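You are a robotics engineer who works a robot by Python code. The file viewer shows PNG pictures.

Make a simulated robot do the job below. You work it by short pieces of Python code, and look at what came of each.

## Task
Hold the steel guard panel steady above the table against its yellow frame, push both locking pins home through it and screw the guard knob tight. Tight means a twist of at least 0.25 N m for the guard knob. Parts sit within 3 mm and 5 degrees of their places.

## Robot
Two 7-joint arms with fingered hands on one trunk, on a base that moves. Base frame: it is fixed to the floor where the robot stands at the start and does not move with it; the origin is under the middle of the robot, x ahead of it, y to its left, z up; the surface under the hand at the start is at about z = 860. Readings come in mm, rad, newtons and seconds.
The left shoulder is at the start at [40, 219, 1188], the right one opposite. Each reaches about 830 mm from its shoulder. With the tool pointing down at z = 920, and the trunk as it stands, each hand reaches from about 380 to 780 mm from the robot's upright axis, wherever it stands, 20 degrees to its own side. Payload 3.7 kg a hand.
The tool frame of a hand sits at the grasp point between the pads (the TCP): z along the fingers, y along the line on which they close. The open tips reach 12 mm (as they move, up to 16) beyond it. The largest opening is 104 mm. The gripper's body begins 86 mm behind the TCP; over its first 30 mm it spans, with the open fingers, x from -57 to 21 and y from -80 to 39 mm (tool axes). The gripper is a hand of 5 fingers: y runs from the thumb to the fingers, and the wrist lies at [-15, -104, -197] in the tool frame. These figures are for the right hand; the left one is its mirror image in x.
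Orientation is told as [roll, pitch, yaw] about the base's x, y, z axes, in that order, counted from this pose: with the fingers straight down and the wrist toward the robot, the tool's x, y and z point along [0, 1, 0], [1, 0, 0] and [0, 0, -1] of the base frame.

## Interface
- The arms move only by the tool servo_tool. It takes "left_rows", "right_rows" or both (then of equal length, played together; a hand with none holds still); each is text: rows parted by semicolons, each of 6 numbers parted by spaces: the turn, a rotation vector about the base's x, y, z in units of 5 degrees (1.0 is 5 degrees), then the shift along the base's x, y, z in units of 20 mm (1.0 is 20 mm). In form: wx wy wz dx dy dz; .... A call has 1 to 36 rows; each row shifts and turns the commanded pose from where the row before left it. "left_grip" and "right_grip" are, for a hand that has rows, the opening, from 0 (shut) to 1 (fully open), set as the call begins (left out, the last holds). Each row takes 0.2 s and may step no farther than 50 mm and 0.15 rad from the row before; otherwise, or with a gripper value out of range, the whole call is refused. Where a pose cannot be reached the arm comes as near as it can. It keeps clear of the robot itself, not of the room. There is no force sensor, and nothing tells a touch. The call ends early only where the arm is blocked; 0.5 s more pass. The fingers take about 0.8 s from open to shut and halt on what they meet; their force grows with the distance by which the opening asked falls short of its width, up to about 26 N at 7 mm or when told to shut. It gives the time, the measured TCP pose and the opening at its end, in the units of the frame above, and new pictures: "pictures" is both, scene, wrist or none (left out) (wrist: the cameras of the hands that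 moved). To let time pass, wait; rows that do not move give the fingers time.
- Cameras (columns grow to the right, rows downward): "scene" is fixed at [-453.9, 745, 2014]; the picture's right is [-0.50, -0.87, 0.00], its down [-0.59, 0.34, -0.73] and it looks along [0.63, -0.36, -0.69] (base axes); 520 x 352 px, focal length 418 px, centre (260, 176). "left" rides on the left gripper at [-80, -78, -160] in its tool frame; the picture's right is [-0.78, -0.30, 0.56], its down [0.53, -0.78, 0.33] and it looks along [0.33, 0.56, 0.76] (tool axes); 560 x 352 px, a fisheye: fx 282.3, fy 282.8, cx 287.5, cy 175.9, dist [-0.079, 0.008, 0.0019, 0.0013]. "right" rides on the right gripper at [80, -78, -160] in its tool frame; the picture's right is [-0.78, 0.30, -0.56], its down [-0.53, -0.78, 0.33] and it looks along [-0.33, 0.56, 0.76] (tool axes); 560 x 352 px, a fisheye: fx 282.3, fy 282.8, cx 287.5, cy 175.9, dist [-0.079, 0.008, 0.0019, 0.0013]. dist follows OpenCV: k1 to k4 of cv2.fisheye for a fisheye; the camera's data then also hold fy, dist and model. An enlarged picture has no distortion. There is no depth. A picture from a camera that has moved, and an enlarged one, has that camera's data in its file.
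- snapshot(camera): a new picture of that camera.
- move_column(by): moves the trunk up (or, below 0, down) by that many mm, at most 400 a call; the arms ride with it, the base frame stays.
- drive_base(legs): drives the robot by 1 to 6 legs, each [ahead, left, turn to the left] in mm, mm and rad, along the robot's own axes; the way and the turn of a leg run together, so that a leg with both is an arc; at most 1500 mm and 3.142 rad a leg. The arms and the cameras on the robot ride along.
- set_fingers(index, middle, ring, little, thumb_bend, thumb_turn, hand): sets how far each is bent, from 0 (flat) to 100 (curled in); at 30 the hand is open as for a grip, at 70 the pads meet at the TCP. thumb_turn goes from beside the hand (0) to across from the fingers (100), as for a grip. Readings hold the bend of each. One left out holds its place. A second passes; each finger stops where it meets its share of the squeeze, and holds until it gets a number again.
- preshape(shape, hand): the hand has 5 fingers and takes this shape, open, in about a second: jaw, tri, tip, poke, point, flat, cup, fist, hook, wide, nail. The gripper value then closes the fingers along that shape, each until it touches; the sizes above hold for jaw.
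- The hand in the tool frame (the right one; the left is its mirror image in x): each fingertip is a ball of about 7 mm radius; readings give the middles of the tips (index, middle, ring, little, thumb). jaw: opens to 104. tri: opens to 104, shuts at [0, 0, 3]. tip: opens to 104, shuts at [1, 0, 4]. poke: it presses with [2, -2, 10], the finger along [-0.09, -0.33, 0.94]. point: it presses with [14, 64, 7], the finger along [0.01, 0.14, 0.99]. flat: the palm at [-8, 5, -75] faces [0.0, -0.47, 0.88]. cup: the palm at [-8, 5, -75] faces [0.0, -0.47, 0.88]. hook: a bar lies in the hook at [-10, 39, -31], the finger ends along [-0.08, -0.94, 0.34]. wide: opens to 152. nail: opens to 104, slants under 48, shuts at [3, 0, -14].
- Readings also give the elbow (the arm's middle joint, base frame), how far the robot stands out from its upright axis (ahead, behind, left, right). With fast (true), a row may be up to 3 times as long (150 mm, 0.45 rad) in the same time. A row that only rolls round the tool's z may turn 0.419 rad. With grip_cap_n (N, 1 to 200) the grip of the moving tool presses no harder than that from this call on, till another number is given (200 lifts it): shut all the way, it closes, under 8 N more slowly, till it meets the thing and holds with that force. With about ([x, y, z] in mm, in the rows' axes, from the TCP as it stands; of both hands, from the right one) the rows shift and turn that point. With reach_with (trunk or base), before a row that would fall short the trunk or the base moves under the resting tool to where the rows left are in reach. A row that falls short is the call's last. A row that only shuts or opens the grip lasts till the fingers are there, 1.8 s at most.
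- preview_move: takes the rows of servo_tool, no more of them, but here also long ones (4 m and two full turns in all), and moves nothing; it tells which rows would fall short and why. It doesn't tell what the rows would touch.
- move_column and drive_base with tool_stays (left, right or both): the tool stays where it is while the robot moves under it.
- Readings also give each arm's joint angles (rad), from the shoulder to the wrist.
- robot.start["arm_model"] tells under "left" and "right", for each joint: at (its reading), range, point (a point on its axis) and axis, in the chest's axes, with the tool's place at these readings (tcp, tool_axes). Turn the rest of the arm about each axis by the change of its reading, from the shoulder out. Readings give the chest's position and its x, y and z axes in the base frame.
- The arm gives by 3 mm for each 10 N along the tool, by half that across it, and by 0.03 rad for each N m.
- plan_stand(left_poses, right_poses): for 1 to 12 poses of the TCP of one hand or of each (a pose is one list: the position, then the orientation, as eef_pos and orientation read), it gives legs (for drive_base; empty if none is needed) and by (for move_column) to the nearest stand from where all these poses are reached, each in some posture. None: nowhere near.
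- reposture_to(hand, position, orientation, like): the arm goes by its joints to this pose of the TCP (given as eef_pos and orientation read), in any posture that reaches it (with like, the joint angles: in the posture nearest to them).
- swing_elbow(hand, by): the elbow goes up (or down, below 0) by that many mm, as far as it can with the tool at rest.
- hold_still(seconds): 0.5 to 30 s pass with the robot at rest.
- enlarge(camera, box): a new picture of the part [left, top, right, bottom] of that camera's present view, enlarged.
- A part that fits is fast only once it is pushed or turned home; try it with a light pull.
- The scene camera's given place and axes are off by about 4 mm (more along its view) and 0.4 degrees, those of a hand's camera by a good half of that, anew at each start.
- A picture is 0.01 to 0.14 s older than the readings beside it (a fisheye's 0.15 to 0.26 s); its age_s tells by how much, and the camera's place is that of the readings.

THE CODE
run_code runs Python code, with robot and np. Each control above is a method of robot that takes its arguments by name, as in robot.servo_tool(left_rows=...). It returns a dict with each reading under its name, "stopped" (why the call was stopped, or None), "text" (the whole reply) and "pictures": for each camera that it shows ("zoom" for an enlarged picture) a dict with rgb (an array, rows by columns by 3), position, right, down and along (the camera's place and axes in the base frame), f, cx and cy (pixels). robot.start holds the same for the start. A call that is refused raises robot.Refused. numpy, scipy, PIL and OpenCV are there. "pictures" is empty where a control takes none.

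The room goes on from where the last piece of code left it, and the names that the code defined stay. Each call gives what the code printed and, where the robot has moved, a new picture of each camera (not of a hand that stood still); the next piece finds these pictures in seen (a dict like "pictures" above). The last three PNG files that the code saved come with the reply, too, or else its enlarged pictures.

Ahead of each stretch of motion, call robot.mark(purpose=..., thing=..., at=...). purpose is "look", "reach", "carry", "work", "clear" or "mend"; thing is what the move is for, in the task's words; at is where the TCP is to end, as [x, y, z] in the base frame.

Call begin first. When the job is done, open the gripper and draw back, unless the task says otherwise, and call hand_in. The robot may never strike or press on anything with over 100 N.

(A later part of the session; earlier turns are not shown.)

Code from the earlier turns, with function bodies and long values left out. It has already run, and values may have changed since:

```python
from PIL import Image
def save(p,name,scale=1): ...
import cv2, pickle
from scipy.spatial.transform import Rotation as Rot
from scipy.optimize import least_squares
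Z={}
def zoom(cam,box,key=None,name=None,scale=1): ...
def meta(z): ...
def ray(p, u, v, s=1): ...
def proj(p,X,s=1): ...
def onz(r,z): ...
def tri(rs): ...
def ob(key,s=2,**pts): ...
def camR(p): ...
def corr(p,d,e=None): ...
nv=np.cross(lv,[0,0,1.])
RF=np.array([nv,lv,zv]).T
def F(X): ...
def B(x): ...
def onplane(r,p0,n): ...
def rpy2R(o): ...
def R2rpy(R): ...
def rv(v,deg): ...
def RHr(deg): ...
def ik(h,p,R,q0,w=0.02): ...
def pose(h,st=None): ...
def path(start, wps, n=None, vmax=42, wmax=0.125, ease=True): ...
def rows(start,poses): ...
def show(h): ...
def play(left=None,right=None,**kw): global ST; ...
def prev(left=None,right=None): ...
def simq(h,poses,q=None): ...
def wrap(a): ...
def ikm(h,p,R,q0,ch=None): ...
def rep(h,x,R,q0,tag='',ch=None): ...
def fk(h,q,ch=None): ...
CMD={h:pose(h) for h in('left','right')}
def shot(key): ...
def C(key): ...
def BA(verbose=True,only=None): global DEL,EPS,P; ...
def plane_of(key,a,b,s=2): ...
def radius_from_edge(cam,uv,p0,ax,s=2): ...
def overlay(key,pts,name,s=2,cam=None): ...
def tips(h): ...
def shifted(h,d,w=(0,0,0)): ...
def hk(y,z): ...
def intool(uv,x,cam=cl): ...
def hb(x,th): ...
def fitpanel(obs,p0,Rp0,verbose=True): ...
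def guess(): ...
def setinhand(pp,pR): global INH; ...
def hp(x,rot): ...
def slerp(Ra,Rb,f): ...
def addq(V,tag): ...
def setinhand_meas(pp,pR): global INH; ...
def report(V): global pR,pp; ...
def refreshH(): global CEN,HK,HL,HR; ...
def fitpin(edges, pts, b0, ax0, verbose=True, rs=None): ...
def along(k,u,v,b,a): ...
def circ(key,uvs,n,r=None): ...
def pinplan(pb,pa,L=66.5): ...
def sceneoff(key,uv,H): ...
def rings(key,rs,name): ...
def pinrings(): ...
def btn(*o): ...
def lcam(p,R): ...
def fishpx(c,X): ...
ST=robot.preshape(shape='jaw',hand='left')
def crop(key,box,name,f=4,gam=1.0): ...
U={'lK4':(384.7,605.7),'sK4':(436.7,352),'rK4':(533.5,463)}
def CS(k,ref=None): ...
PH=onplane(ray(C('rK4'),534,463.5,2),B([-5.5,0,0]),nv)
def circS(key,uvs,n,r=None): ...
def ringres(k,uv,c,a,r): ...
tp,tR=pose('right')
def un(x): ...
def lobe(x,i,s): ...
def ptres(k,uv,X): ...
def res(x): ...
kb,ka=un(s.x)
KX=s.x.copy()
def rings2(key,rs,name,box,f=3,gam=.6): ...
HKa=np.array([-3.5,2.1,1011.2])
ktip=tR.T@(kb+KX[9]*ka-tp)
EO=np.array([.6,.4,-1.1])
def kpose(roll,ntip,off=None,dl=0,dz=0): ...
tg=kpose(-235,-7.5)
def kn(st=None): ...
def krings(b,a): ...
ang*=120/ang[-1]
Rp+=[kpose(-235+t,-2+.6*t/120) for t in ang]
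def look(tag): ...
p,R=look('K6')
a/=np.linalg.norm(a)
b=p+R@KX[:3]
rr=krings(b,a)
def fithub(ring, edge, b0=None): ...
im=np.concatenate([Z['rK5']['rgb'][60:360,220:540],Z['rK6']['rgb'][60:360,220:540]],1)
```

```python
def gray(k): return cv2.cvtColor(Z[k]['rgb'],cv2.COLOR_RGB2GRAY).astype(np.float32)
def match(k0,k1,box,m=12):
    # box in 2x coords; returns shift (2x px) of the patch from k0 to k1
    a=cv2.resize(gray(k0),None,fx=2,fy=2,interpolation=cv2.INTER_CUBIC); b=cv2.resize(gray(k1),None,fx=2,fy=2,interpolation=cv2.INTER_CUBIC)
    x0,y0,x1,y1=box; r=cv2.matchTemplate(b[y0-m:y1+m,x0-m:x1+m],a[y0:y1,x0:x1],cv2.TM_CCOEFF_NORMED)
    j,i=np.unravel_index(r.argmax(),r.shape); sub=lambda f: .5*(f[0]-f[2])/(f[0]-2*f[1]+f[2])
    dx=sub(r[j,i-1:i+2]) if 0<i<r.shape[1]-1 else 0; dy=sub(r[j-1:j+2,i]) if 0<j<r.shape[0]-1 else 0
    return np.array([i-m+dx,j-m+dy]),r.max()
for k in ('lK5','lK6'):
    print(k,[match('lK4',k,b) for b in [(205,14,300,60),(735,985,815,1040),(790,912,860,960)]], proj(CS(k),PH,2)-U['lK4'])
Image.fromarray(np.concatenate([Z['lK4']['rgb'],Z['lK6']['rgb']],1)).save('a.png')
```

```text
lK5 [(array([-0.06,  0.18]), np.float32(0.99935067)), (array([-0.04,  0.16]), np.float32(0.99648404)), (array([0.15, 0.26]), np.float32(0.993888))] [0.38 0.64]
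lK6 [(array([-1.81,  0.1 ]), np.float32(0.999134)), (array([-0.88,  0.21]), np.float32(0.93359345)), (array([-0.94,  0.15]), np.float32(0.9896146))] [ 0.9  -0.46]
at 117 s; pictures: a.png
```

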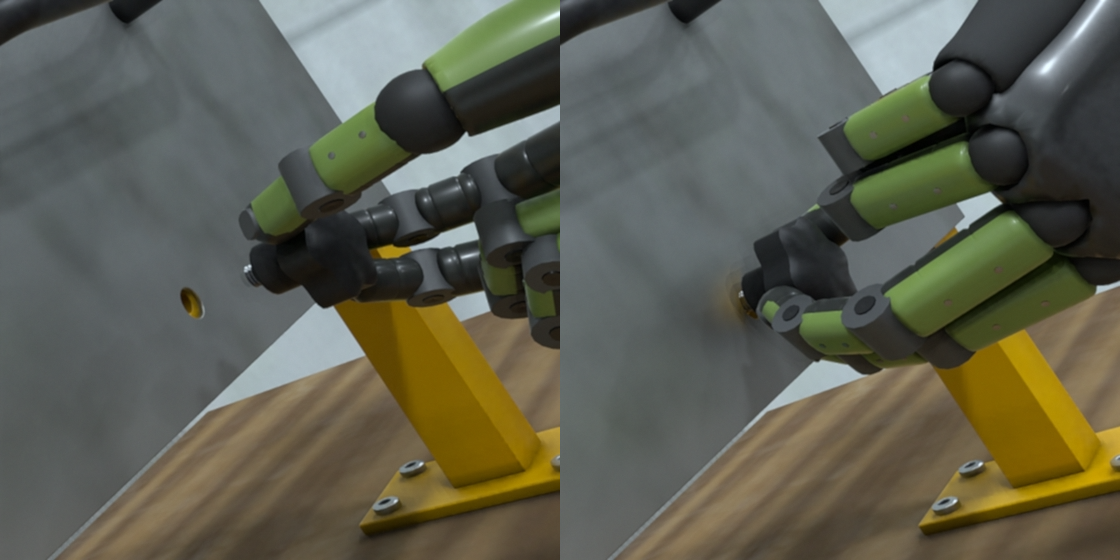

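```python
def regL(k):
    sh=np.mean([match('lK4',k,b)[0] for b in [(205,14,300,60),(790,912,860,960)]],0); return sh
_CS=CS
def CS(k,ref=None):
    if k[0]=='l' and k!='lK4':
        c=_CS('lK4'); sh=regL.cache.setdefault(k,None)
        if sh is None: sh=regL.cache[k]=regL(k)
        c['cx']=c['cx']+sh[0]/2; c['cy']=c['cy']+sh[1]/2; return c
    return _CS(k)
regL.cache={}
h6=fithub([('lK6',uv) for uv in [(363.3,566.7),(368.3,550),(366.7,586.7),(375,603.3),(383.3,618.3)]]+[('sK6',uv) for uv in [(448,333),(440,341),(434.4,352),(431.6,364),(433,375),(438,381)]],
       [('lK6',(386.7,540.7)),('lK6',(401.7,534.3)),('sK6',(466,334.4)),('sK6',(447,384))])
Rp=[shifted('right',[-1.5,0,0]),shifted('right',[-3,0,0])]
robot.mark(purpose='work',thing='guard knob',at=Rp[-1][0].tolist())
play(right=Rp); print(ST['right_fingertips'])
look('K7')
print('left',match('lK6','lK7',(355,475,430,600),20),regL('lK7')-regL('lK6'),'scene',match('sK6','sK7',(425,308,515,385),15))
print('px per mm along n: left',proj(CS('lK6'),B(h6+[1,0,0]),2)-proj(CS('lK6'),B(h6),2),'scene',proj(CS('sK6'),B(h6+[1,0,0]),2)-proj(CS('sK6'),B(h6),2))
crop('lK7',(330,440,610,660),'a.png',4,.5); crop('sK7',(400,300,560,450),'b.png',6,.5)
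```

```text
hub end [  -9.88    1.78 1010.9 ] gap 4.376828951351092 [ 0.3  0.2  0.3  0.2  0.5 -0.2 -0.2 -0.3 -0.4 -0.4  0.2  0.  -0.1 -0.4 -0.5]
right F [ -32.45    3.95 1008.  ] err [ 3.18  1.01 -2.32] rot err deg [ 0.19 -0.01  0.13] open 29.9 q [1.056, 0.684, -1.255, 1.726, 0.286, -0.464, -0.991] elbow [-416.12 -316.78 1065.  ]
stopped None clock 117.3 chest [21.0, -47.1, 1187.5]
[[8.0, 20.2, 4.0], [-8.4, 20.9, 3.2], [-25.7, -5.3, -65.7], [-36.6, -5.6, -70.0], [1.0, -24.8, 3.2]]
settled F [ -33.4     4.41 1006.2 ] err [ 2.23  1.46 -4.12] rot [0.16 0.23 0.13]
left (array([ 0.65, -2.71]), np.float32(0.9603044)) [ 0.82 -0.48] scene (array([ 0.06, -0.03]), np.float32(0.9969884))
px per mm along n: left [-4.82  2.17] scene [-2.5  -1.19]
at 117 s; pictures: scene, a.png, b.png
```

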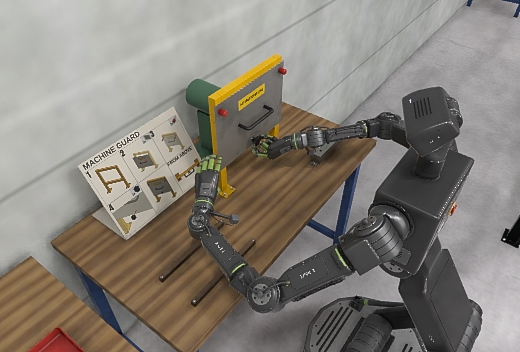

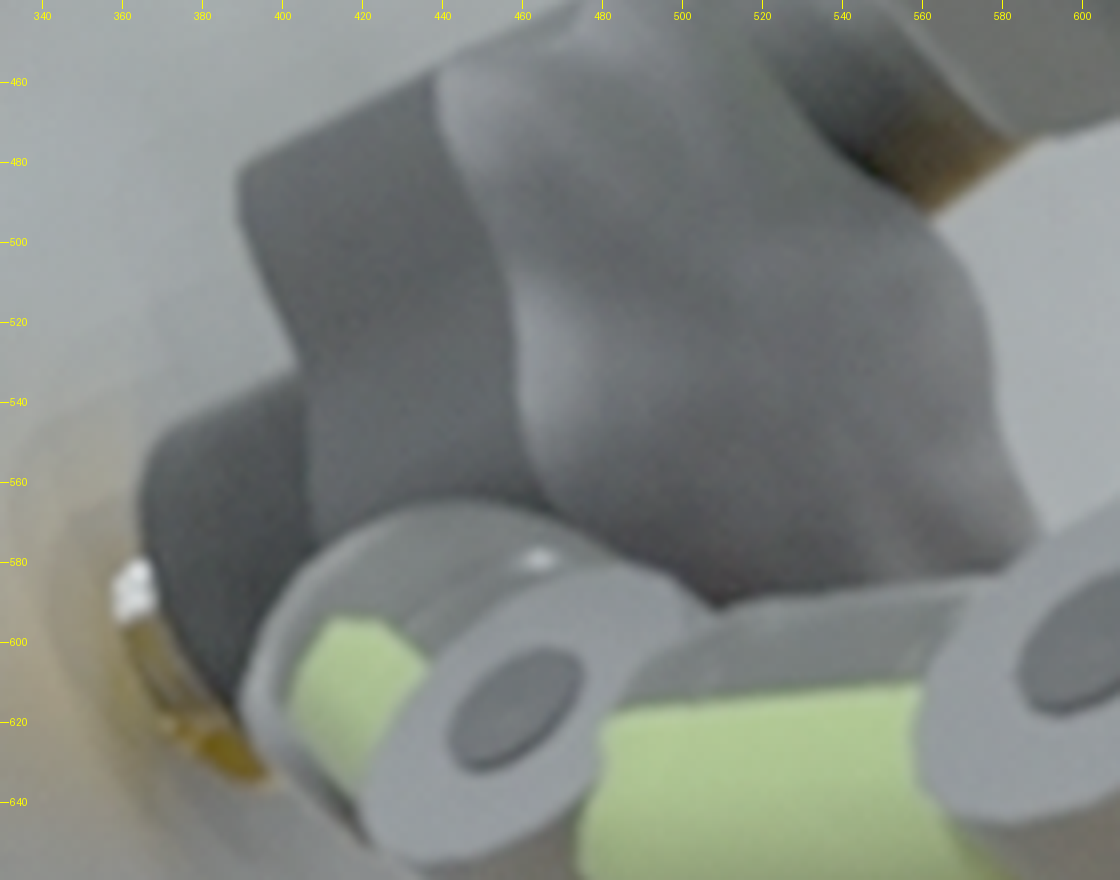

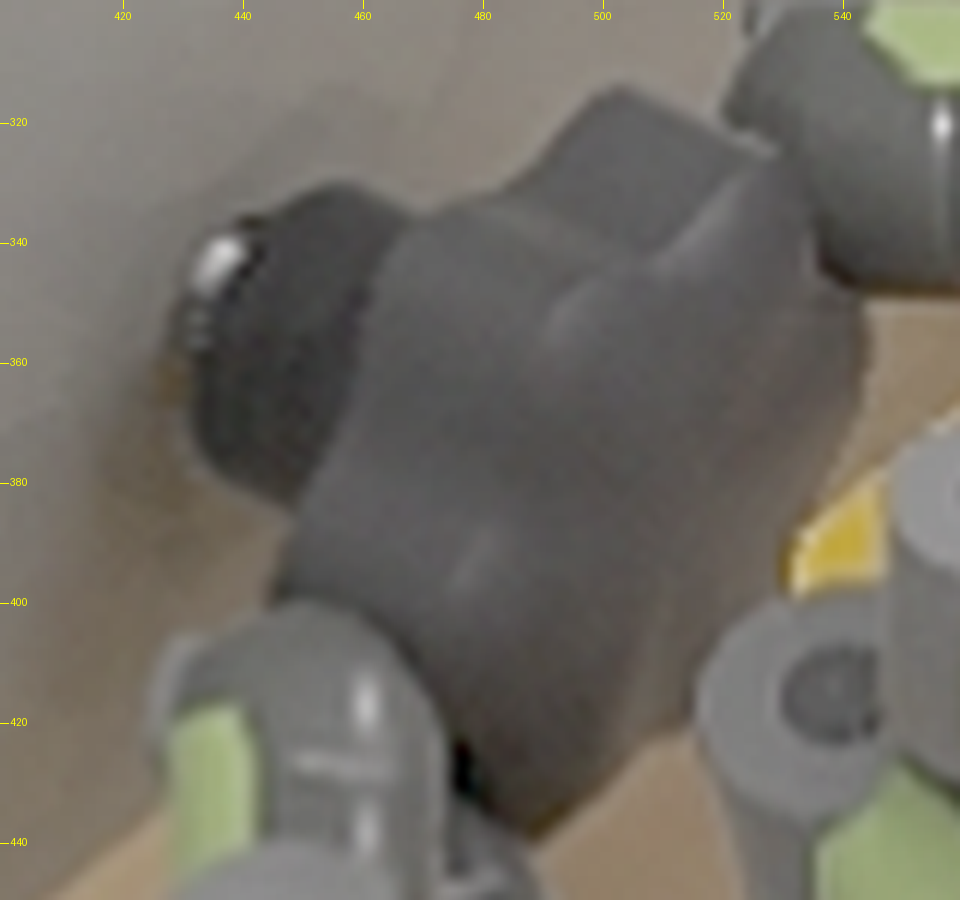

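```python
AX=np.array([1.5,1012.3])
def kp(roll,n): return (B([n,*AX]),RHr(roll))
def rollseq(a,b,n0,n1,step):
    m=int(np.ceil(abs(b-a)/step+1.1)); v=np.ones(m); v[0]=.5; v[-1]=.4
    u=np.cumsum(v)/v.sum(); return [kp(a+(b-a)*x,n0+(n1-n0)*x) for x in u]
NK=-34.2
Rp=[CMD['right'],kp(-115,NK)]+rollseq(-115,-235,NK,NK,15)
prev(right=Rp)
robot.mark(purpose='work',thing='guard knob',at=Rp[-1][0].tolist())
c0=ST['clock']
play(right=Rp,right_grip=.54); print(len(Rp),ST['clock']-c0,ST['right_fingertips'])
look('K8')
print('scene',match('sK6','sK8',(425,308,470,385),15))
crop('lK8',(330,400,660,700),'a.png',3,.5); crop('sK8',(400,280,600,470),'b.png',5,.5); save(Z['rK8'],'c.png',2)
```

```text
every row is in reach
right fingertips at the last pose, as now bent (base frame): [[659.0, 110.0, 1007.0], [655.0, 119.0, 992.0], [579.0, 120.0, 993.0], [572.0, 124.0, 984.0], [642.0, 148.0, 1027.0]]
right F [ -33.65    1.42 1012.  ] err [ 0.55 -0.08 -0.3 ] rot err deg [0.01 0.08 0.28] open 56.9 q [1.656, 0.106, -2.1, 1.461, 0.593, -1.618, -2.068] elbow [-324.52 -146.42 1201.5 ]
stopped None clock 123.1 chest [18.0, -46.5, 1183.7]
12 5.799999999999997 [[8.4, 35.7, 3.4], [-8.7, 34.4, 4.8], [-25.0, -6.9, -55.6], [-37.0, -7.8, -62.3], [0.3, -36.2, 2.7]]
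settled F [ -34.07    1.12 1011.99] err [ 0.13 -0.38 -0.31] rot [-0.03  0.21  0.24]
scene (array([ 15, -15]), np.float32(0.15117149))
at 123 s; pictures: scene, right, a.png, b.png, c.png
```

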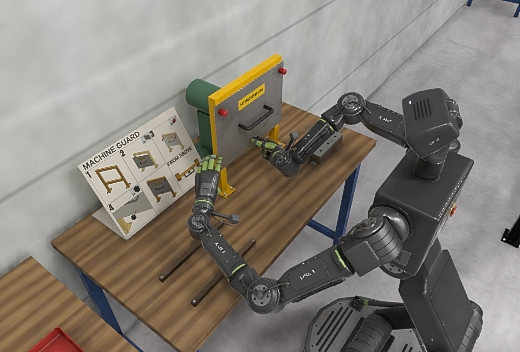

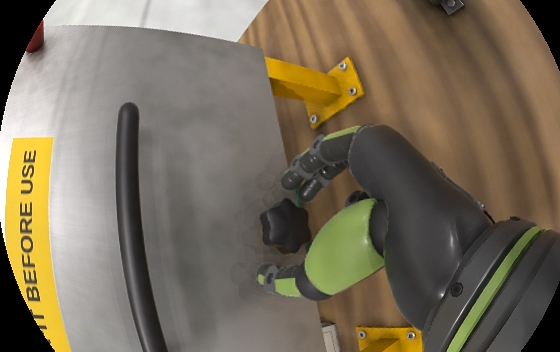

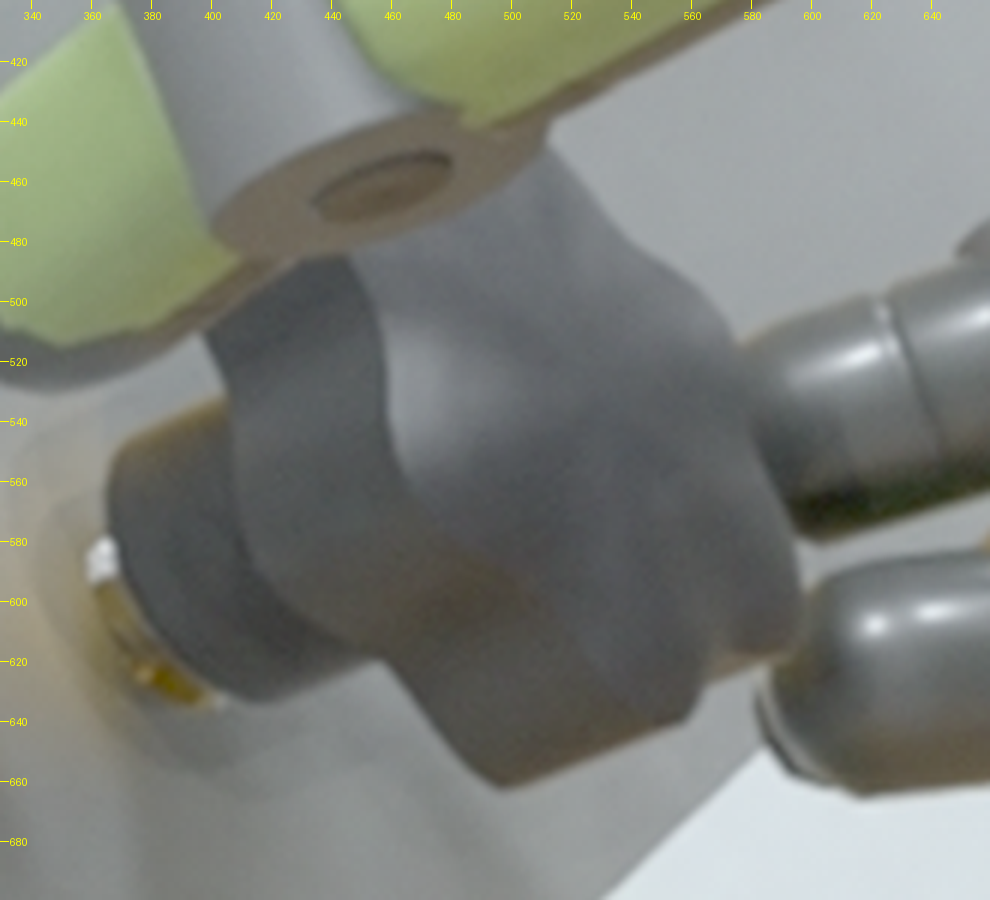

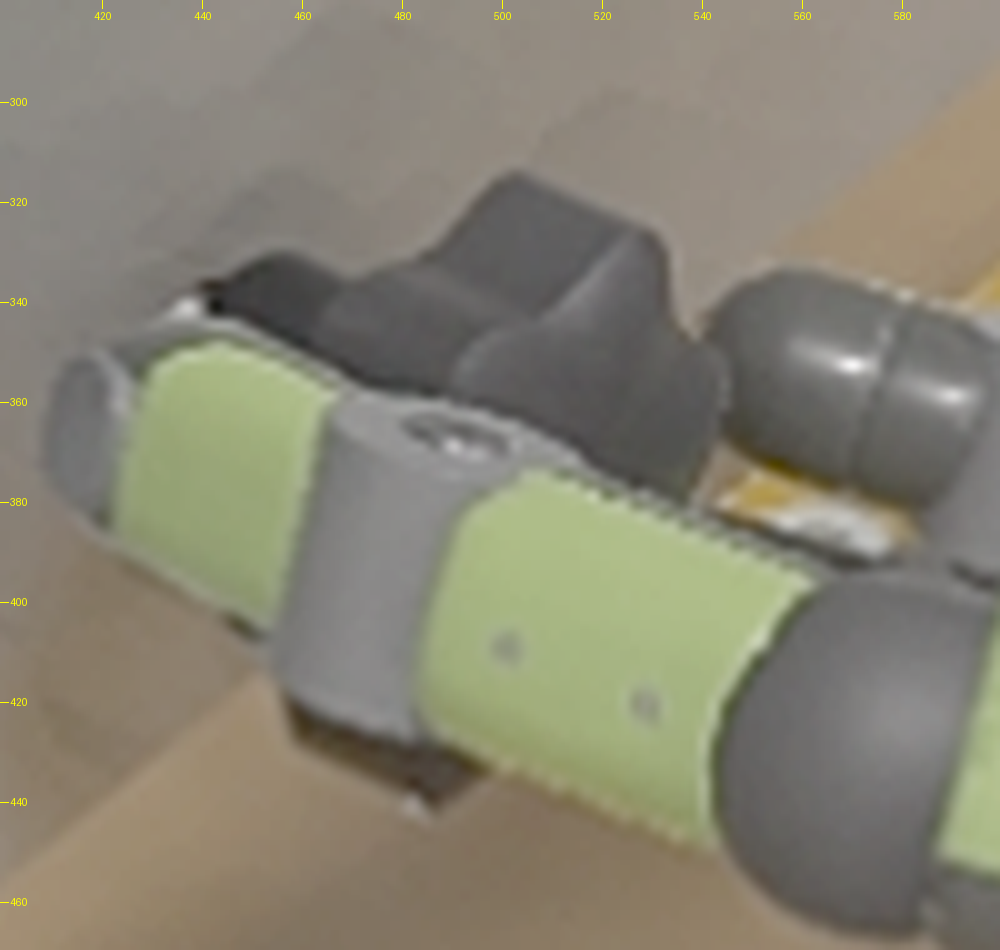

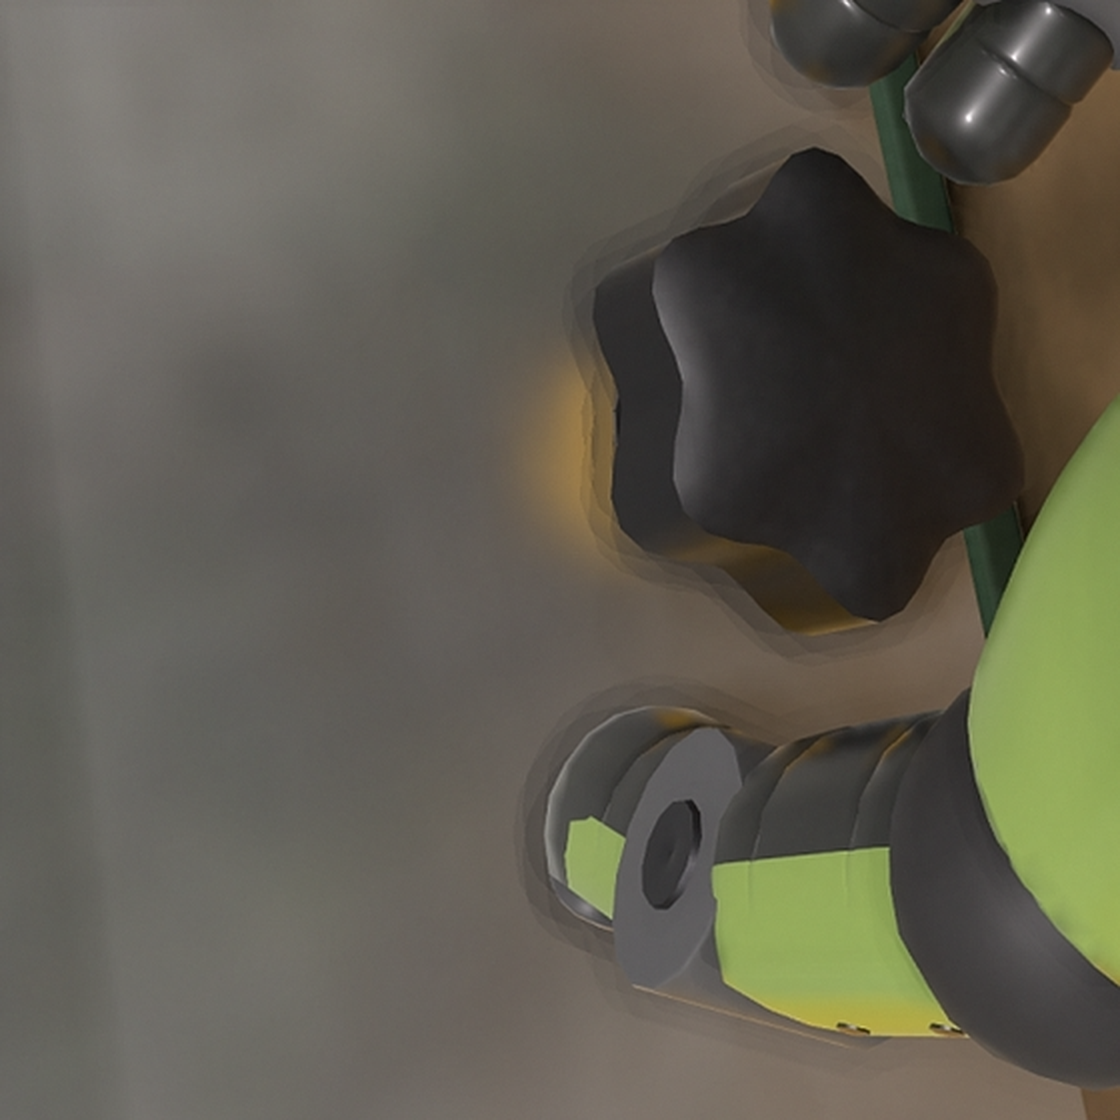

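```python
Rp=[CMD['right']]+rollseq(-235,-115,NK,NK+.4,8.4)
robot.mark(purpose='work',thing='guard knob',at=Rp[-1][0].tolist())
c0=ST['clock']
play(right=Rp,right_grip=0); print(len(Rp),ST['clock']-c0,ST['right_fingertips'])
look('K9')
print('scene',match('sK6','sK9',(425,308,515,385),15),match('sK6','sK9',(445,308,515,350),15),'left',match('lK6','lK9',(355,475,430,560),20),regL('lK9')-regL('lK6'))
crop('lK9',(330,440,610,660),'a.png',4,.5); crop('sK9',(400,300,560,450),'b.png',6,.5); save(Z['rK9'],'c.png',1)
```

```text
right F [ -32.95    1.01 1010.1 ] err [ 0.85 -0.49 -2.2 ] rot err deg [0.13 0.25 0.01] open 31.6 q [1.075, 0.693, -1.264, 1.733, 0.307, -0.469, -0.995] elbow [-413.22 -316.61 1067.6 ]
stopped None clock 128.0 chest [20.4, -46.0, 1182.4]
17 4.900000000000006 [[8.5, 21.7, 4.6], [-9.3, 22.3, 4.0], [-24.7, -4.4, -66.0], [-37.0, -5.4, -70.6], [1.8, -23.4, 2.9]]
settled F [ -34.12    3.28 1010.18] err [-0.32  1.78 -2.12] rot [0.07 0.18 0.05]
scene (array([-1.19, -0.42]), np.float32(0.98839355)) (array([-0.78, -0.54]), np.float32(0.9935402)) left (array([-0.13, -0.45]), np.float32(0.9985939)) [ 1.35 -0.61]
at 128 s; pictures: scene, right, a.png, b.png, c.png
```

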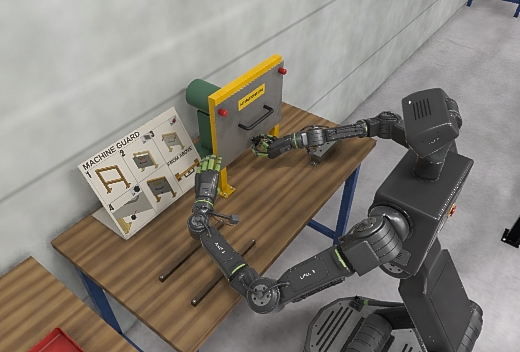

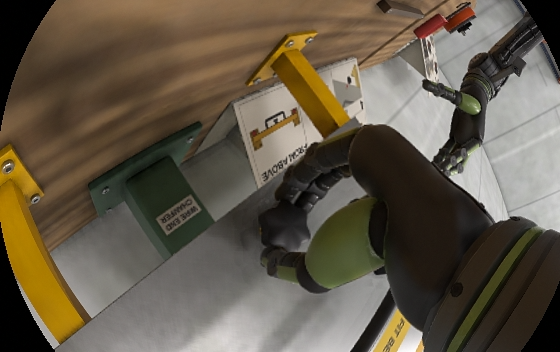

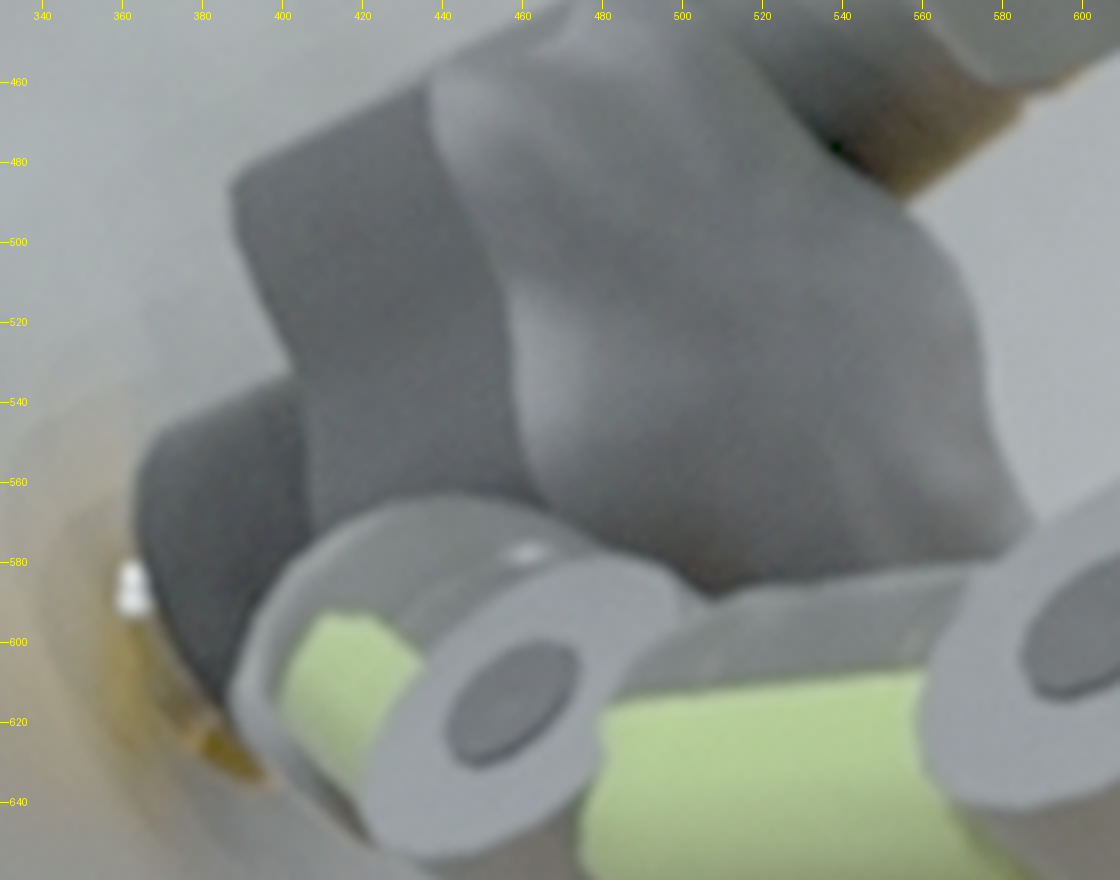

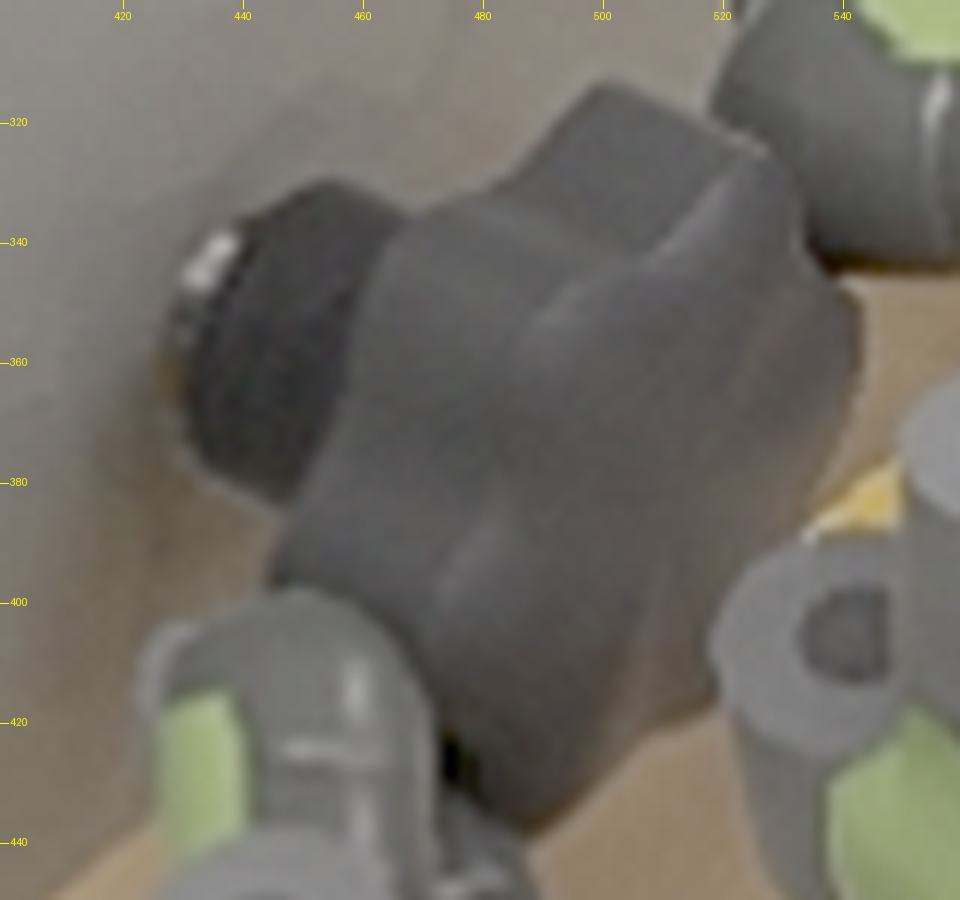

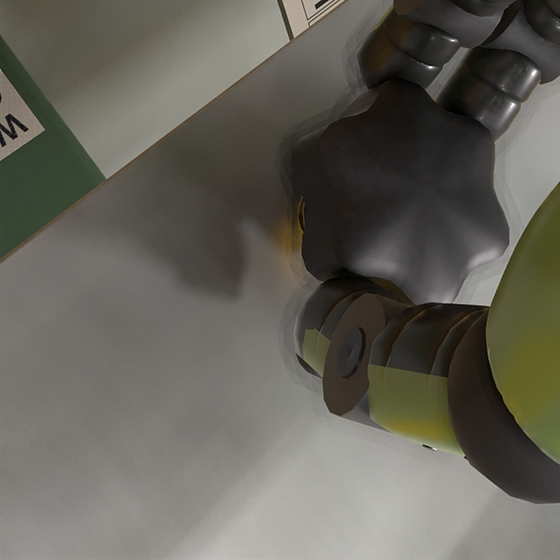

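```python
q=np.array(ST['right_joint angles'])
for th in (-105,-100,-95): q=rep('right',[-33,1.5,1012],RHr(th),q,tag=str(th))
q=np.array([1.656,0.106,-2.1,1.461,0.593,-1.618,-2.068])
for th in (-250,-265,-280,-290): q=rep('right',[-33,1.5,1012],RHr(th),q,tag=str(th))
prev(right=rollseq(-115,-100,NK,NK,8)+rollseq(-100,-280,NK,NK,15))
```

```text
-105 [-33, 1.5, 1012] q [ 0.89  0.65 -1.04  1.71  0.34 -0.38 -1.07] e 0.0 marg 0.80 elb [-430. -308. 1024.] wr [-230.  -95. 1053.]
-100 [-33, 1.5, 1012] q [ 0.84  0.64 -0.99  1.7   0.31 -0.32 -1.01] e 0.0 marg 0.82 elb [-436. -306. 1014.] wr [-230.  -99. 1045.]
-95 [-33, 1.5, 1012] q [ 0.8   0.62 -0.95  1.68  0.25 -0.26 -0.92] e 0.0 marg 0.83 elb [-441. -303. 1005.] wr [-230. -101. 1036.]
-250 [-33, 1.5, 1012] q [ 1.53  0.09 -2.03  1.38  0.39 -1.77 -2.33] e 0.0 marg 0.24 elb [-323. -142. 1162.] wr [-230.  105. 1034.]
-265 [-33, 1.5, 1012] q [ 1.5   0.06 -2.08  1.33  0.28 -1.84 -2.52] e 0.0 marg 0.16 elb [-324. -131. 1150.] wr [-230.  107. 1006.]
-280 [-33, 1.5, 1012] q [ 1.46  0.04 -2.13  1.28  0.14 -1.9  -2.71] e 0.0 marg 0.11 elb [-326. -127. 1136.] wr [-230.  102.  979.]
-290 [-33, 1.5, 1012] q [ 1.44  0.04 -2.16  1.26  0.04 -1.92 -2.85] e 0.0 marg 0.08 elb [-327. -127. 1129.] wr [-230.   94.  962.]
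every row is in reach
right fingertips at the last pose, as now bent (base frame): [[658.0, 111.0, 1024.0], [659.0, 107.0, 1008.0], [586.0, 102.0, 986.0], [582.0, 99.0, 974.0], [640.0, 151.0, 1008.0]]
at 130 s; pictures: scene
```

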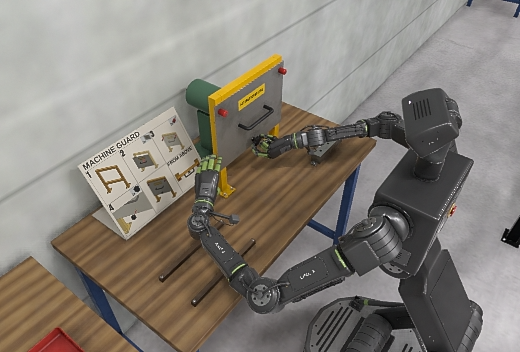

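```python
AX=np.array([1.6,1011.9]); NK=-33.8
TURNED=240
def turn(a,b,close=True,step=8.4,**kw):
    global NK,TURNED
    n1=NK+1.25*(b-a)/360
    Rp=([CMD['right']] if close else [])+rollseq(a,b,NK,n1,step); NK=n1; TURNED+=b-a
    robot.mark(purpose='work',thing='guard knob',at=Rp[-1][0].tolist()); c0=ST['clock']
    play(right=Rp,right_grip=0,**kw); print('  turned',TURNED,'t',round(ST['clock']-c0,1),ST['right_fingertips'][:2],ST['right_fingertips'][4])
    assert ST['stopped'] is None
def back(a,b):
    Rp=[CMD['right']]+rollseq(a,b,NK,NK,15)
    robot.mark(purpose='work',thing='guard knob',at=Rp[-1][0].tolist()); c0=ST['clock']
    play(right=Rp,right_grip=.54); print('  t',round(ST['clock']-c0,1))
    assert ST['stopped'] is None
turn(-115,-96,close=False)
look('K10')
back(-96,-276)
look('K11')
crop('sK11',(380,260,620,490),'a.png',4,.6); save(Z['rK11'],'b.png',1); save(Z['rK10'],'c.png',1)
```

```text
right F [ -33.12    1.63 1009.8 ] err [ 0.61  0.03 -2.1 ] rot err deg [0.27 0.05 0.3 ] open 30.4 q [0.824, 0.642, -0.998, 1.689, 0.176, -0.258, -0.831] elbow [-442.69 -307.18 1011.8 ]
stopped None clock 131.4 chest [20.3, -46.1, 1182.4]
  turned 259 t 3.4 [[8.5, 21.7, 4.6], [-7.9, 22.3, 4.2]] [1.6, -25.0, 2.8]
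settled F [ -33.91    4.38 1009.85] err [-0.18  2.78 -2.05] rot [ 0.34 -0.03  0.37]
right F [ -32.55    2.69 1011.3 ] err [ 1.18  1.09 -0.6 ] rot err deg [-0.07  0.1   0.1 ] open 57.2 q [1.543, -0.021, -2.272, 1.288, 0.353, -1.855, -2.534] elbow [-324.9  -108.91 1170.  ]
stopped None clock 135.8 chest [19.2, -44.9, 1189.2]
  t 4.4
settled F [ -33.81    2.53 1012.66] err [-0.08  0.93  0.76] rot [-0.06  0.2   0.06]
at 136 s; pictures: scene, right, a.png, b.png, c.png
```

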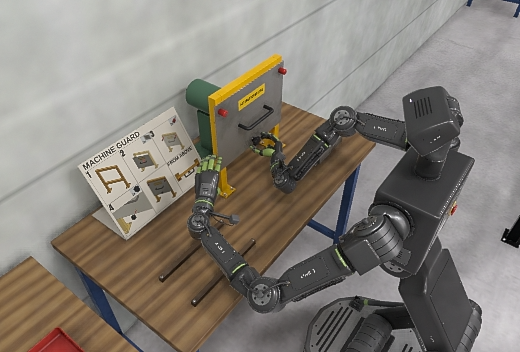

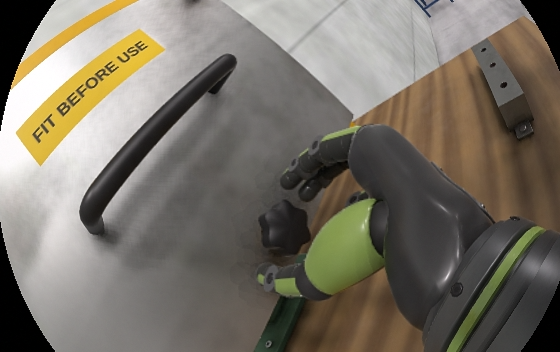

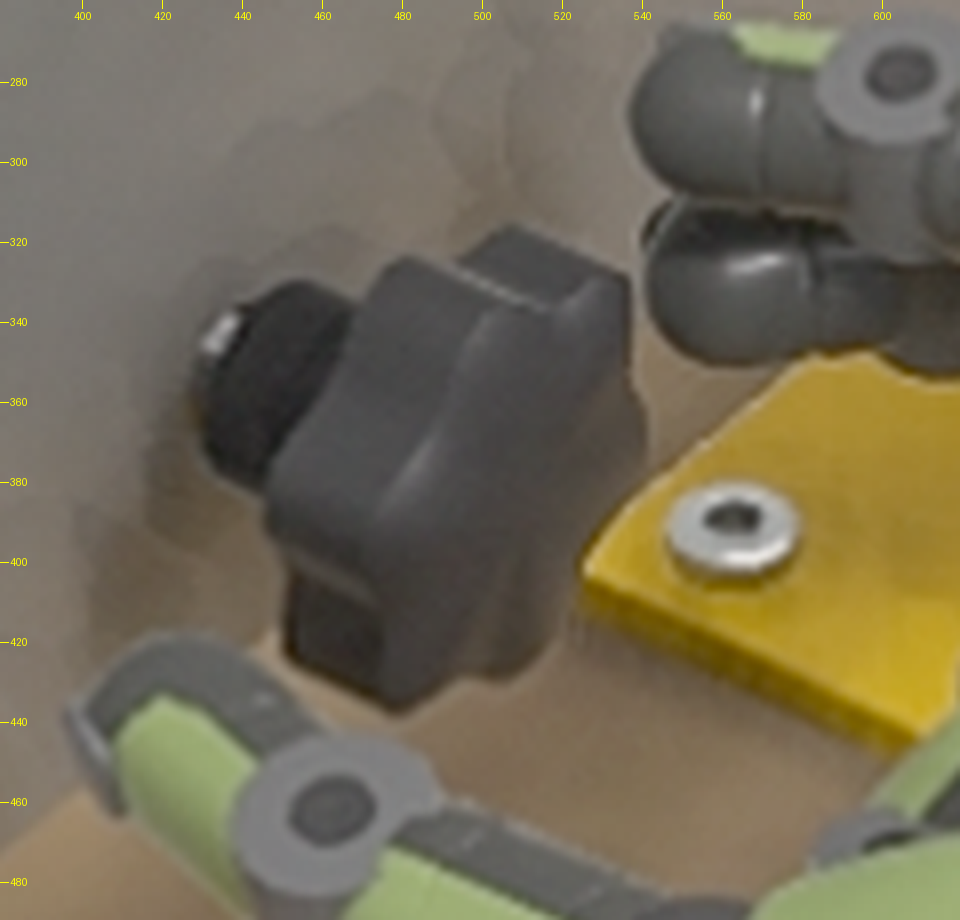

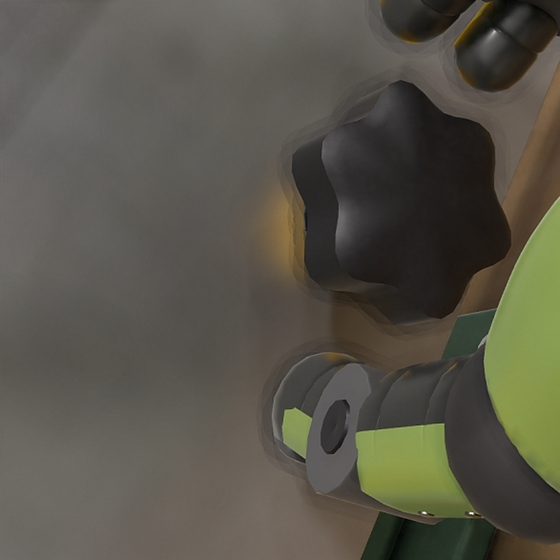

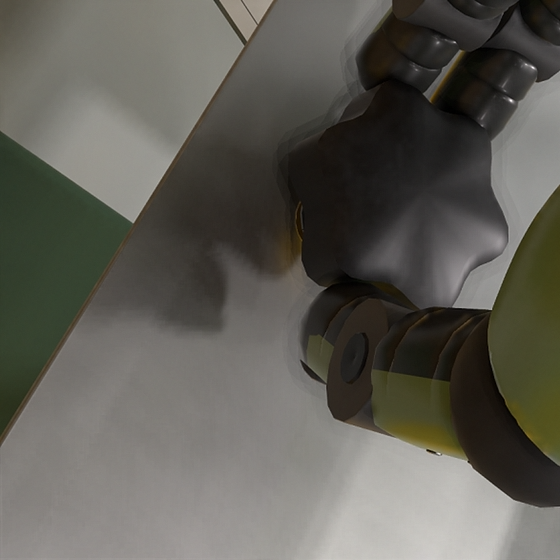

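```python
PXN=np.array([-2.5,-1.19]); GAP11=4.38-.42-.07
def adv(tag):
    s,c=match('sK11','s'+tag,(426,312,530,400),16); d=s@PXN/(PXN@PXN)
    print('  ADVANCE %.2f (expected %.2f) corr %.3f gap %.2f'%(d,(TURNED-259)*1.25/360,c,GAP11-d),s); return d
for i in (12,13):
    turn(-276,-96); look('K%de'%i)
    back(-96,-276); look('K%d'%i); d=adv('K%d'%i)
    if abs(d-(TURNED-259)*1.25/360)>.25: break
crop('sK%d'%i,(380,260,620,490),'a.png',4,.6); save(Z['rK%d'%i],'b.png',1); crop('lK%d'%i,(330,400,660,700),'c.png',3,.5)
```

```text
right F [ -31.13    2.95 1010.2 ] err [ 1.97  1.35 -1.7 ] rot err deg [0.38 0.16 0.23] open 30.2 q [0.766, 0.607, -0.92, 1.679, 0.323, -0.264, -1.035] elbow [-446.11 -299.17 1004.2 ]
stopped None clock 142.0 chest [19.4, -46.6, 1189.4]
  turned 439 t 6.2 [[8.9, 20.7, 3.3], [-8.7, 22.0, 3.7]] [3.2, -24.2, 3.5]
settled F [ -32.56    5.03 1009.47] err [ 0.55  3.43 -2.43] rot [0.39 0.17 0.32]
right F [ -33.58    2.59 1010.5 ] err [-0.47  0.99 -1.4 ] rot err deg [ 0.16 -0.18  0.24] open 56.0 q [1.557, -0.012, -2.262, 1.306, 0.349, -1.861, -2.539] elbow [-321.93 -109.86 1166.4 ]
stopped None clock 146.6 chest [19.2, -46.0, 1182.2]
  t 4.6
settled F [ -33.71    2.42 1012.43] err [-0.6   0.82  0.53] rot [ 0.13 -0.07  0.15]
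  ADVANCE 0.56 (expected 0.62) corr 0.965 gap 3.33 [-1.36 -0.72]
right F [ -31.9     2.96 1011.2 ] err [ 0.59  1.36 -0.7 ] rot err deg [0.38 0.27 0.1 ] open 29.8 q [0.77, 0.611, -0.92, 1.686, 0.33, -0.272, -1.035] elbow [-446.84 -300.38 1001.6 ]
stopped None clock 152.9 chest [20.8, -45.8, 1185.6]
  turned 619 t 6.3 [[10.2, 21.5, 4.0], [-7.5, 22.2, 4.0]] [1.2, -24.1, 3.4]
settled F [ -34.06    4.41 1009.44] err [-1.58  2.81 -2.46] rot [0.29 0.38 0.33]
right F [ -33.55    1.38 1011.9 ] err [-1.07 -0.22  0.  ] rot err deg [ 0.39 -0.01  0.11] open 56.5 q [1.553, -0.016, -2.269, 1.3, 0.356, -1.857, -2.529] elbow [-325.81 -112.54 1167.1 ]
stopped None clock 157.2 chest [19.4, -45.5, 1186.2]
  t 4.3
settled F [ -33.96    2.56 1012.87] err [-1.47  0.96  0.97] rot [ 0.4  -0.01  0.2 ]
  ADVANCE 1.26 (expected 1.25) corr 0.963 gap 2.63 [-3.28 -1.22]
at 157 s; pictures: scene, a.png, b.png, c.png
```

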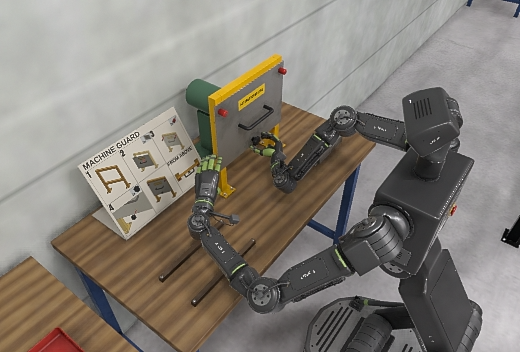

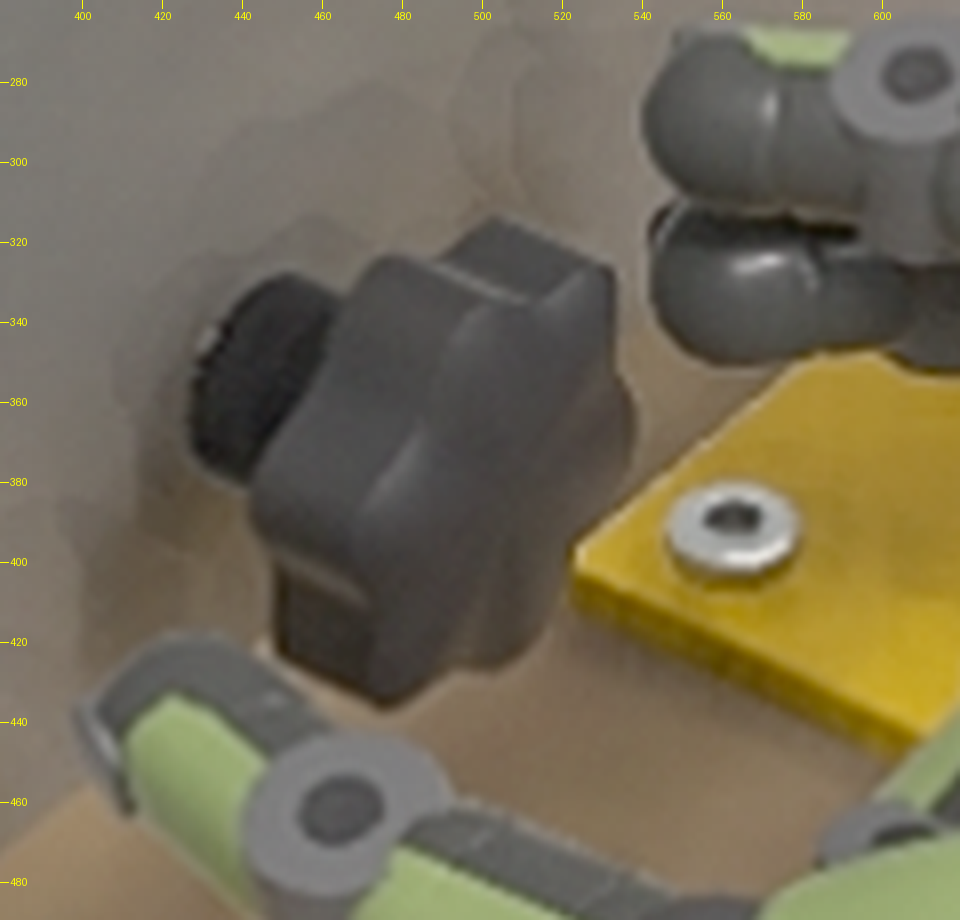

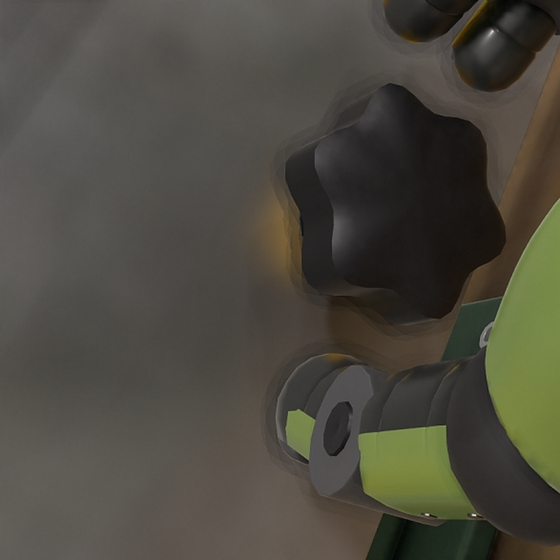

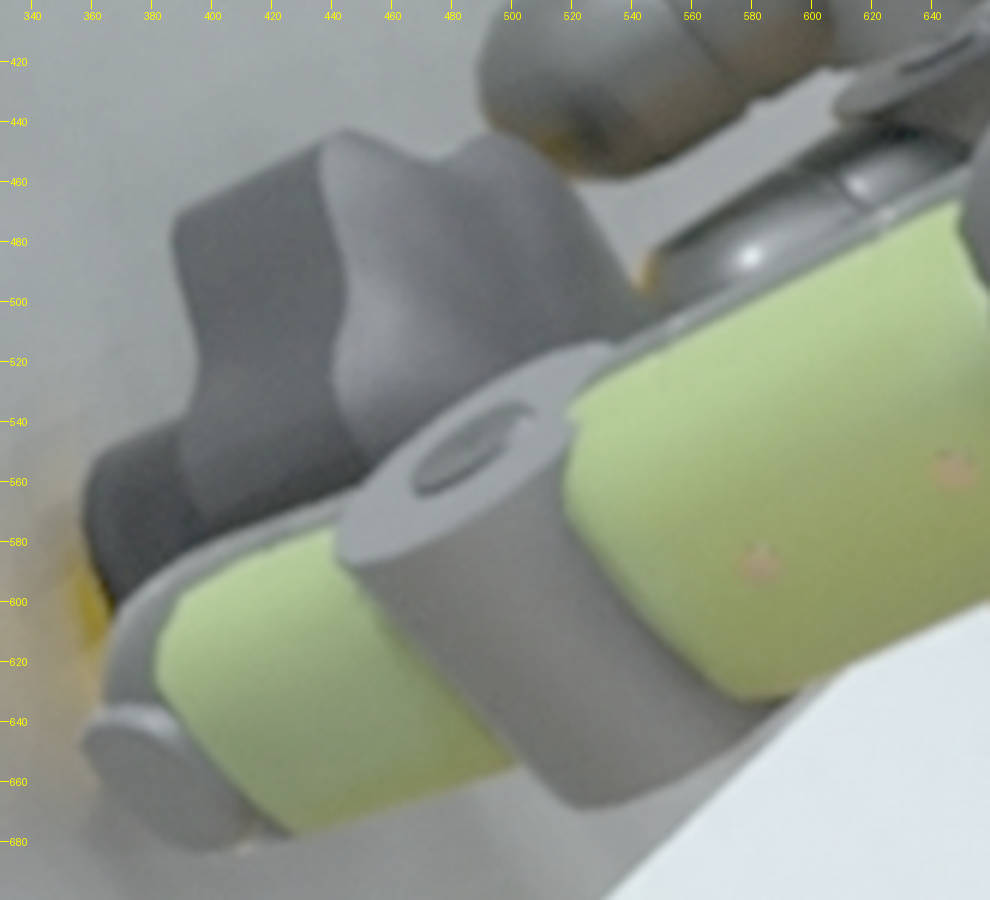

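```python
NK+=.8
def lobephase(k):
    # angle of the knob's lobes in the tool frame, from the right camera's outline
    pass
for i in (14,15):
    turn(-276,-96); look('K%de'%i)
    s,c=match('sK13e','sK%de'%i,(430,318,500,372),16); print('  end advance',s@PXN/(PXN@PXN),c)
    if abs(s@PXN/(PXN@PXN)-(TURNED-619)*1.25/360)>.25 or c<.9: print('differs'); break
    back(-96,-276); look('K%d'%i); d=adv('K%d'%i)
crop('sK%de'%i,(380,260,620,490),'a.png',4,.6); save(Z['rK%de'%i],'b.png',1); crop('lK%de'%i,(330,400,660,700),'c.png',3,.5)
```

```text
right F [ -31.65    2.52 1009.8 ] err [-0.59  0.92 -2.1 ] rot err deg [ 0.39  0.33 -0.13] open 31.1 q [0.764, 0.604, -0.916, 1.679, 0.304, -0.272, -1.018] elbow [-446.18 -297.83 1003.7 ]
stopped None clock 163.6 chest [19.7, -46.3, 1189.3]
  turned 799 t 6.4 [[8.9, 20.9, 4.8], [-8.6, 21.1, 3.4]] [0.1, -25.8, 2.8]
settled F [ -32.67    5.4  1009.67] err [-1.61  3.8  -2.23] rot [ 0.29  0.33 -0.09]
  end advance 0.7757268321313376 0.9918554
right F [ -31.72    1.35 1012.5 ] err [-0.66 -0.25  0.6 ] rot err deg [ 0.44 -0.07  0.11] open 56.4 q [1.552, -0.005, -2.244, 1.302, 0.335, -1.862, -2.553] elbow [-327.06 -113.42 1162.9 ]
stopped None clock 168.0 chest [18.8, -45.8, 1182.1]
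  t 4.4
settled F [ -32.49    1.42 1013.78] err [-1.43 -0.18  1.88] rot [ 0.28 -0.09  0.02]
  ADVANCE 1.84 (expected 1.88) corr 0.944 gap 2.05 [-4.86 -1.63]
right F [ -31.02    1.71 1009.4 ] err [-0.58  0.11 -2.5 ] rot err deg [0.33 0.5  0.14] open 31.3 q [0.771, 0.607, -0.908, 1.691, 0.363, -0.29, -1.068] elbow [-443.92 -298.91  996.7 ]
stopped None clock 173.9 chest [20.9, -46.2, 1181.5]
  turned 979 t 5.9 [[9.1, 21.6, 3.9], [-9.6, 22.3, 2.9]] [1.4, -24.2, 3.3]
settled F [ -32.57    3.69 1009.17] err [-2.14  2.09 -2.73] rot [0.23 0.48 0.18]
  end advance 1.3905625415841052 0.9865925
right F [ -32.57    2.92 1010.8 ] err [-2.13  1.32 -1.1 ] rot err deg [ 0.39 -0.18  0.24] open 56.3 q [1.552, -0.01, -2.251, 1.302, 0.339, -1.861, -2.545] elbow [-323.96 -111.27 1160.8 ]
stopped None clock 178.3 chest [19.3, -45.8, 1181.9]
  t 4.4
settled F [ -32.54    2.37 1010.74] err [-2.11  0.77 -1.16] rot [ 0.39 -0.18  0.14]
  ADVANCE 2.54 (expected 2.50) corr 0.936 gap 1.35 [-6.67 -2.37]
at 178 s; pictures: scene, a.png, b.png, c.png
```

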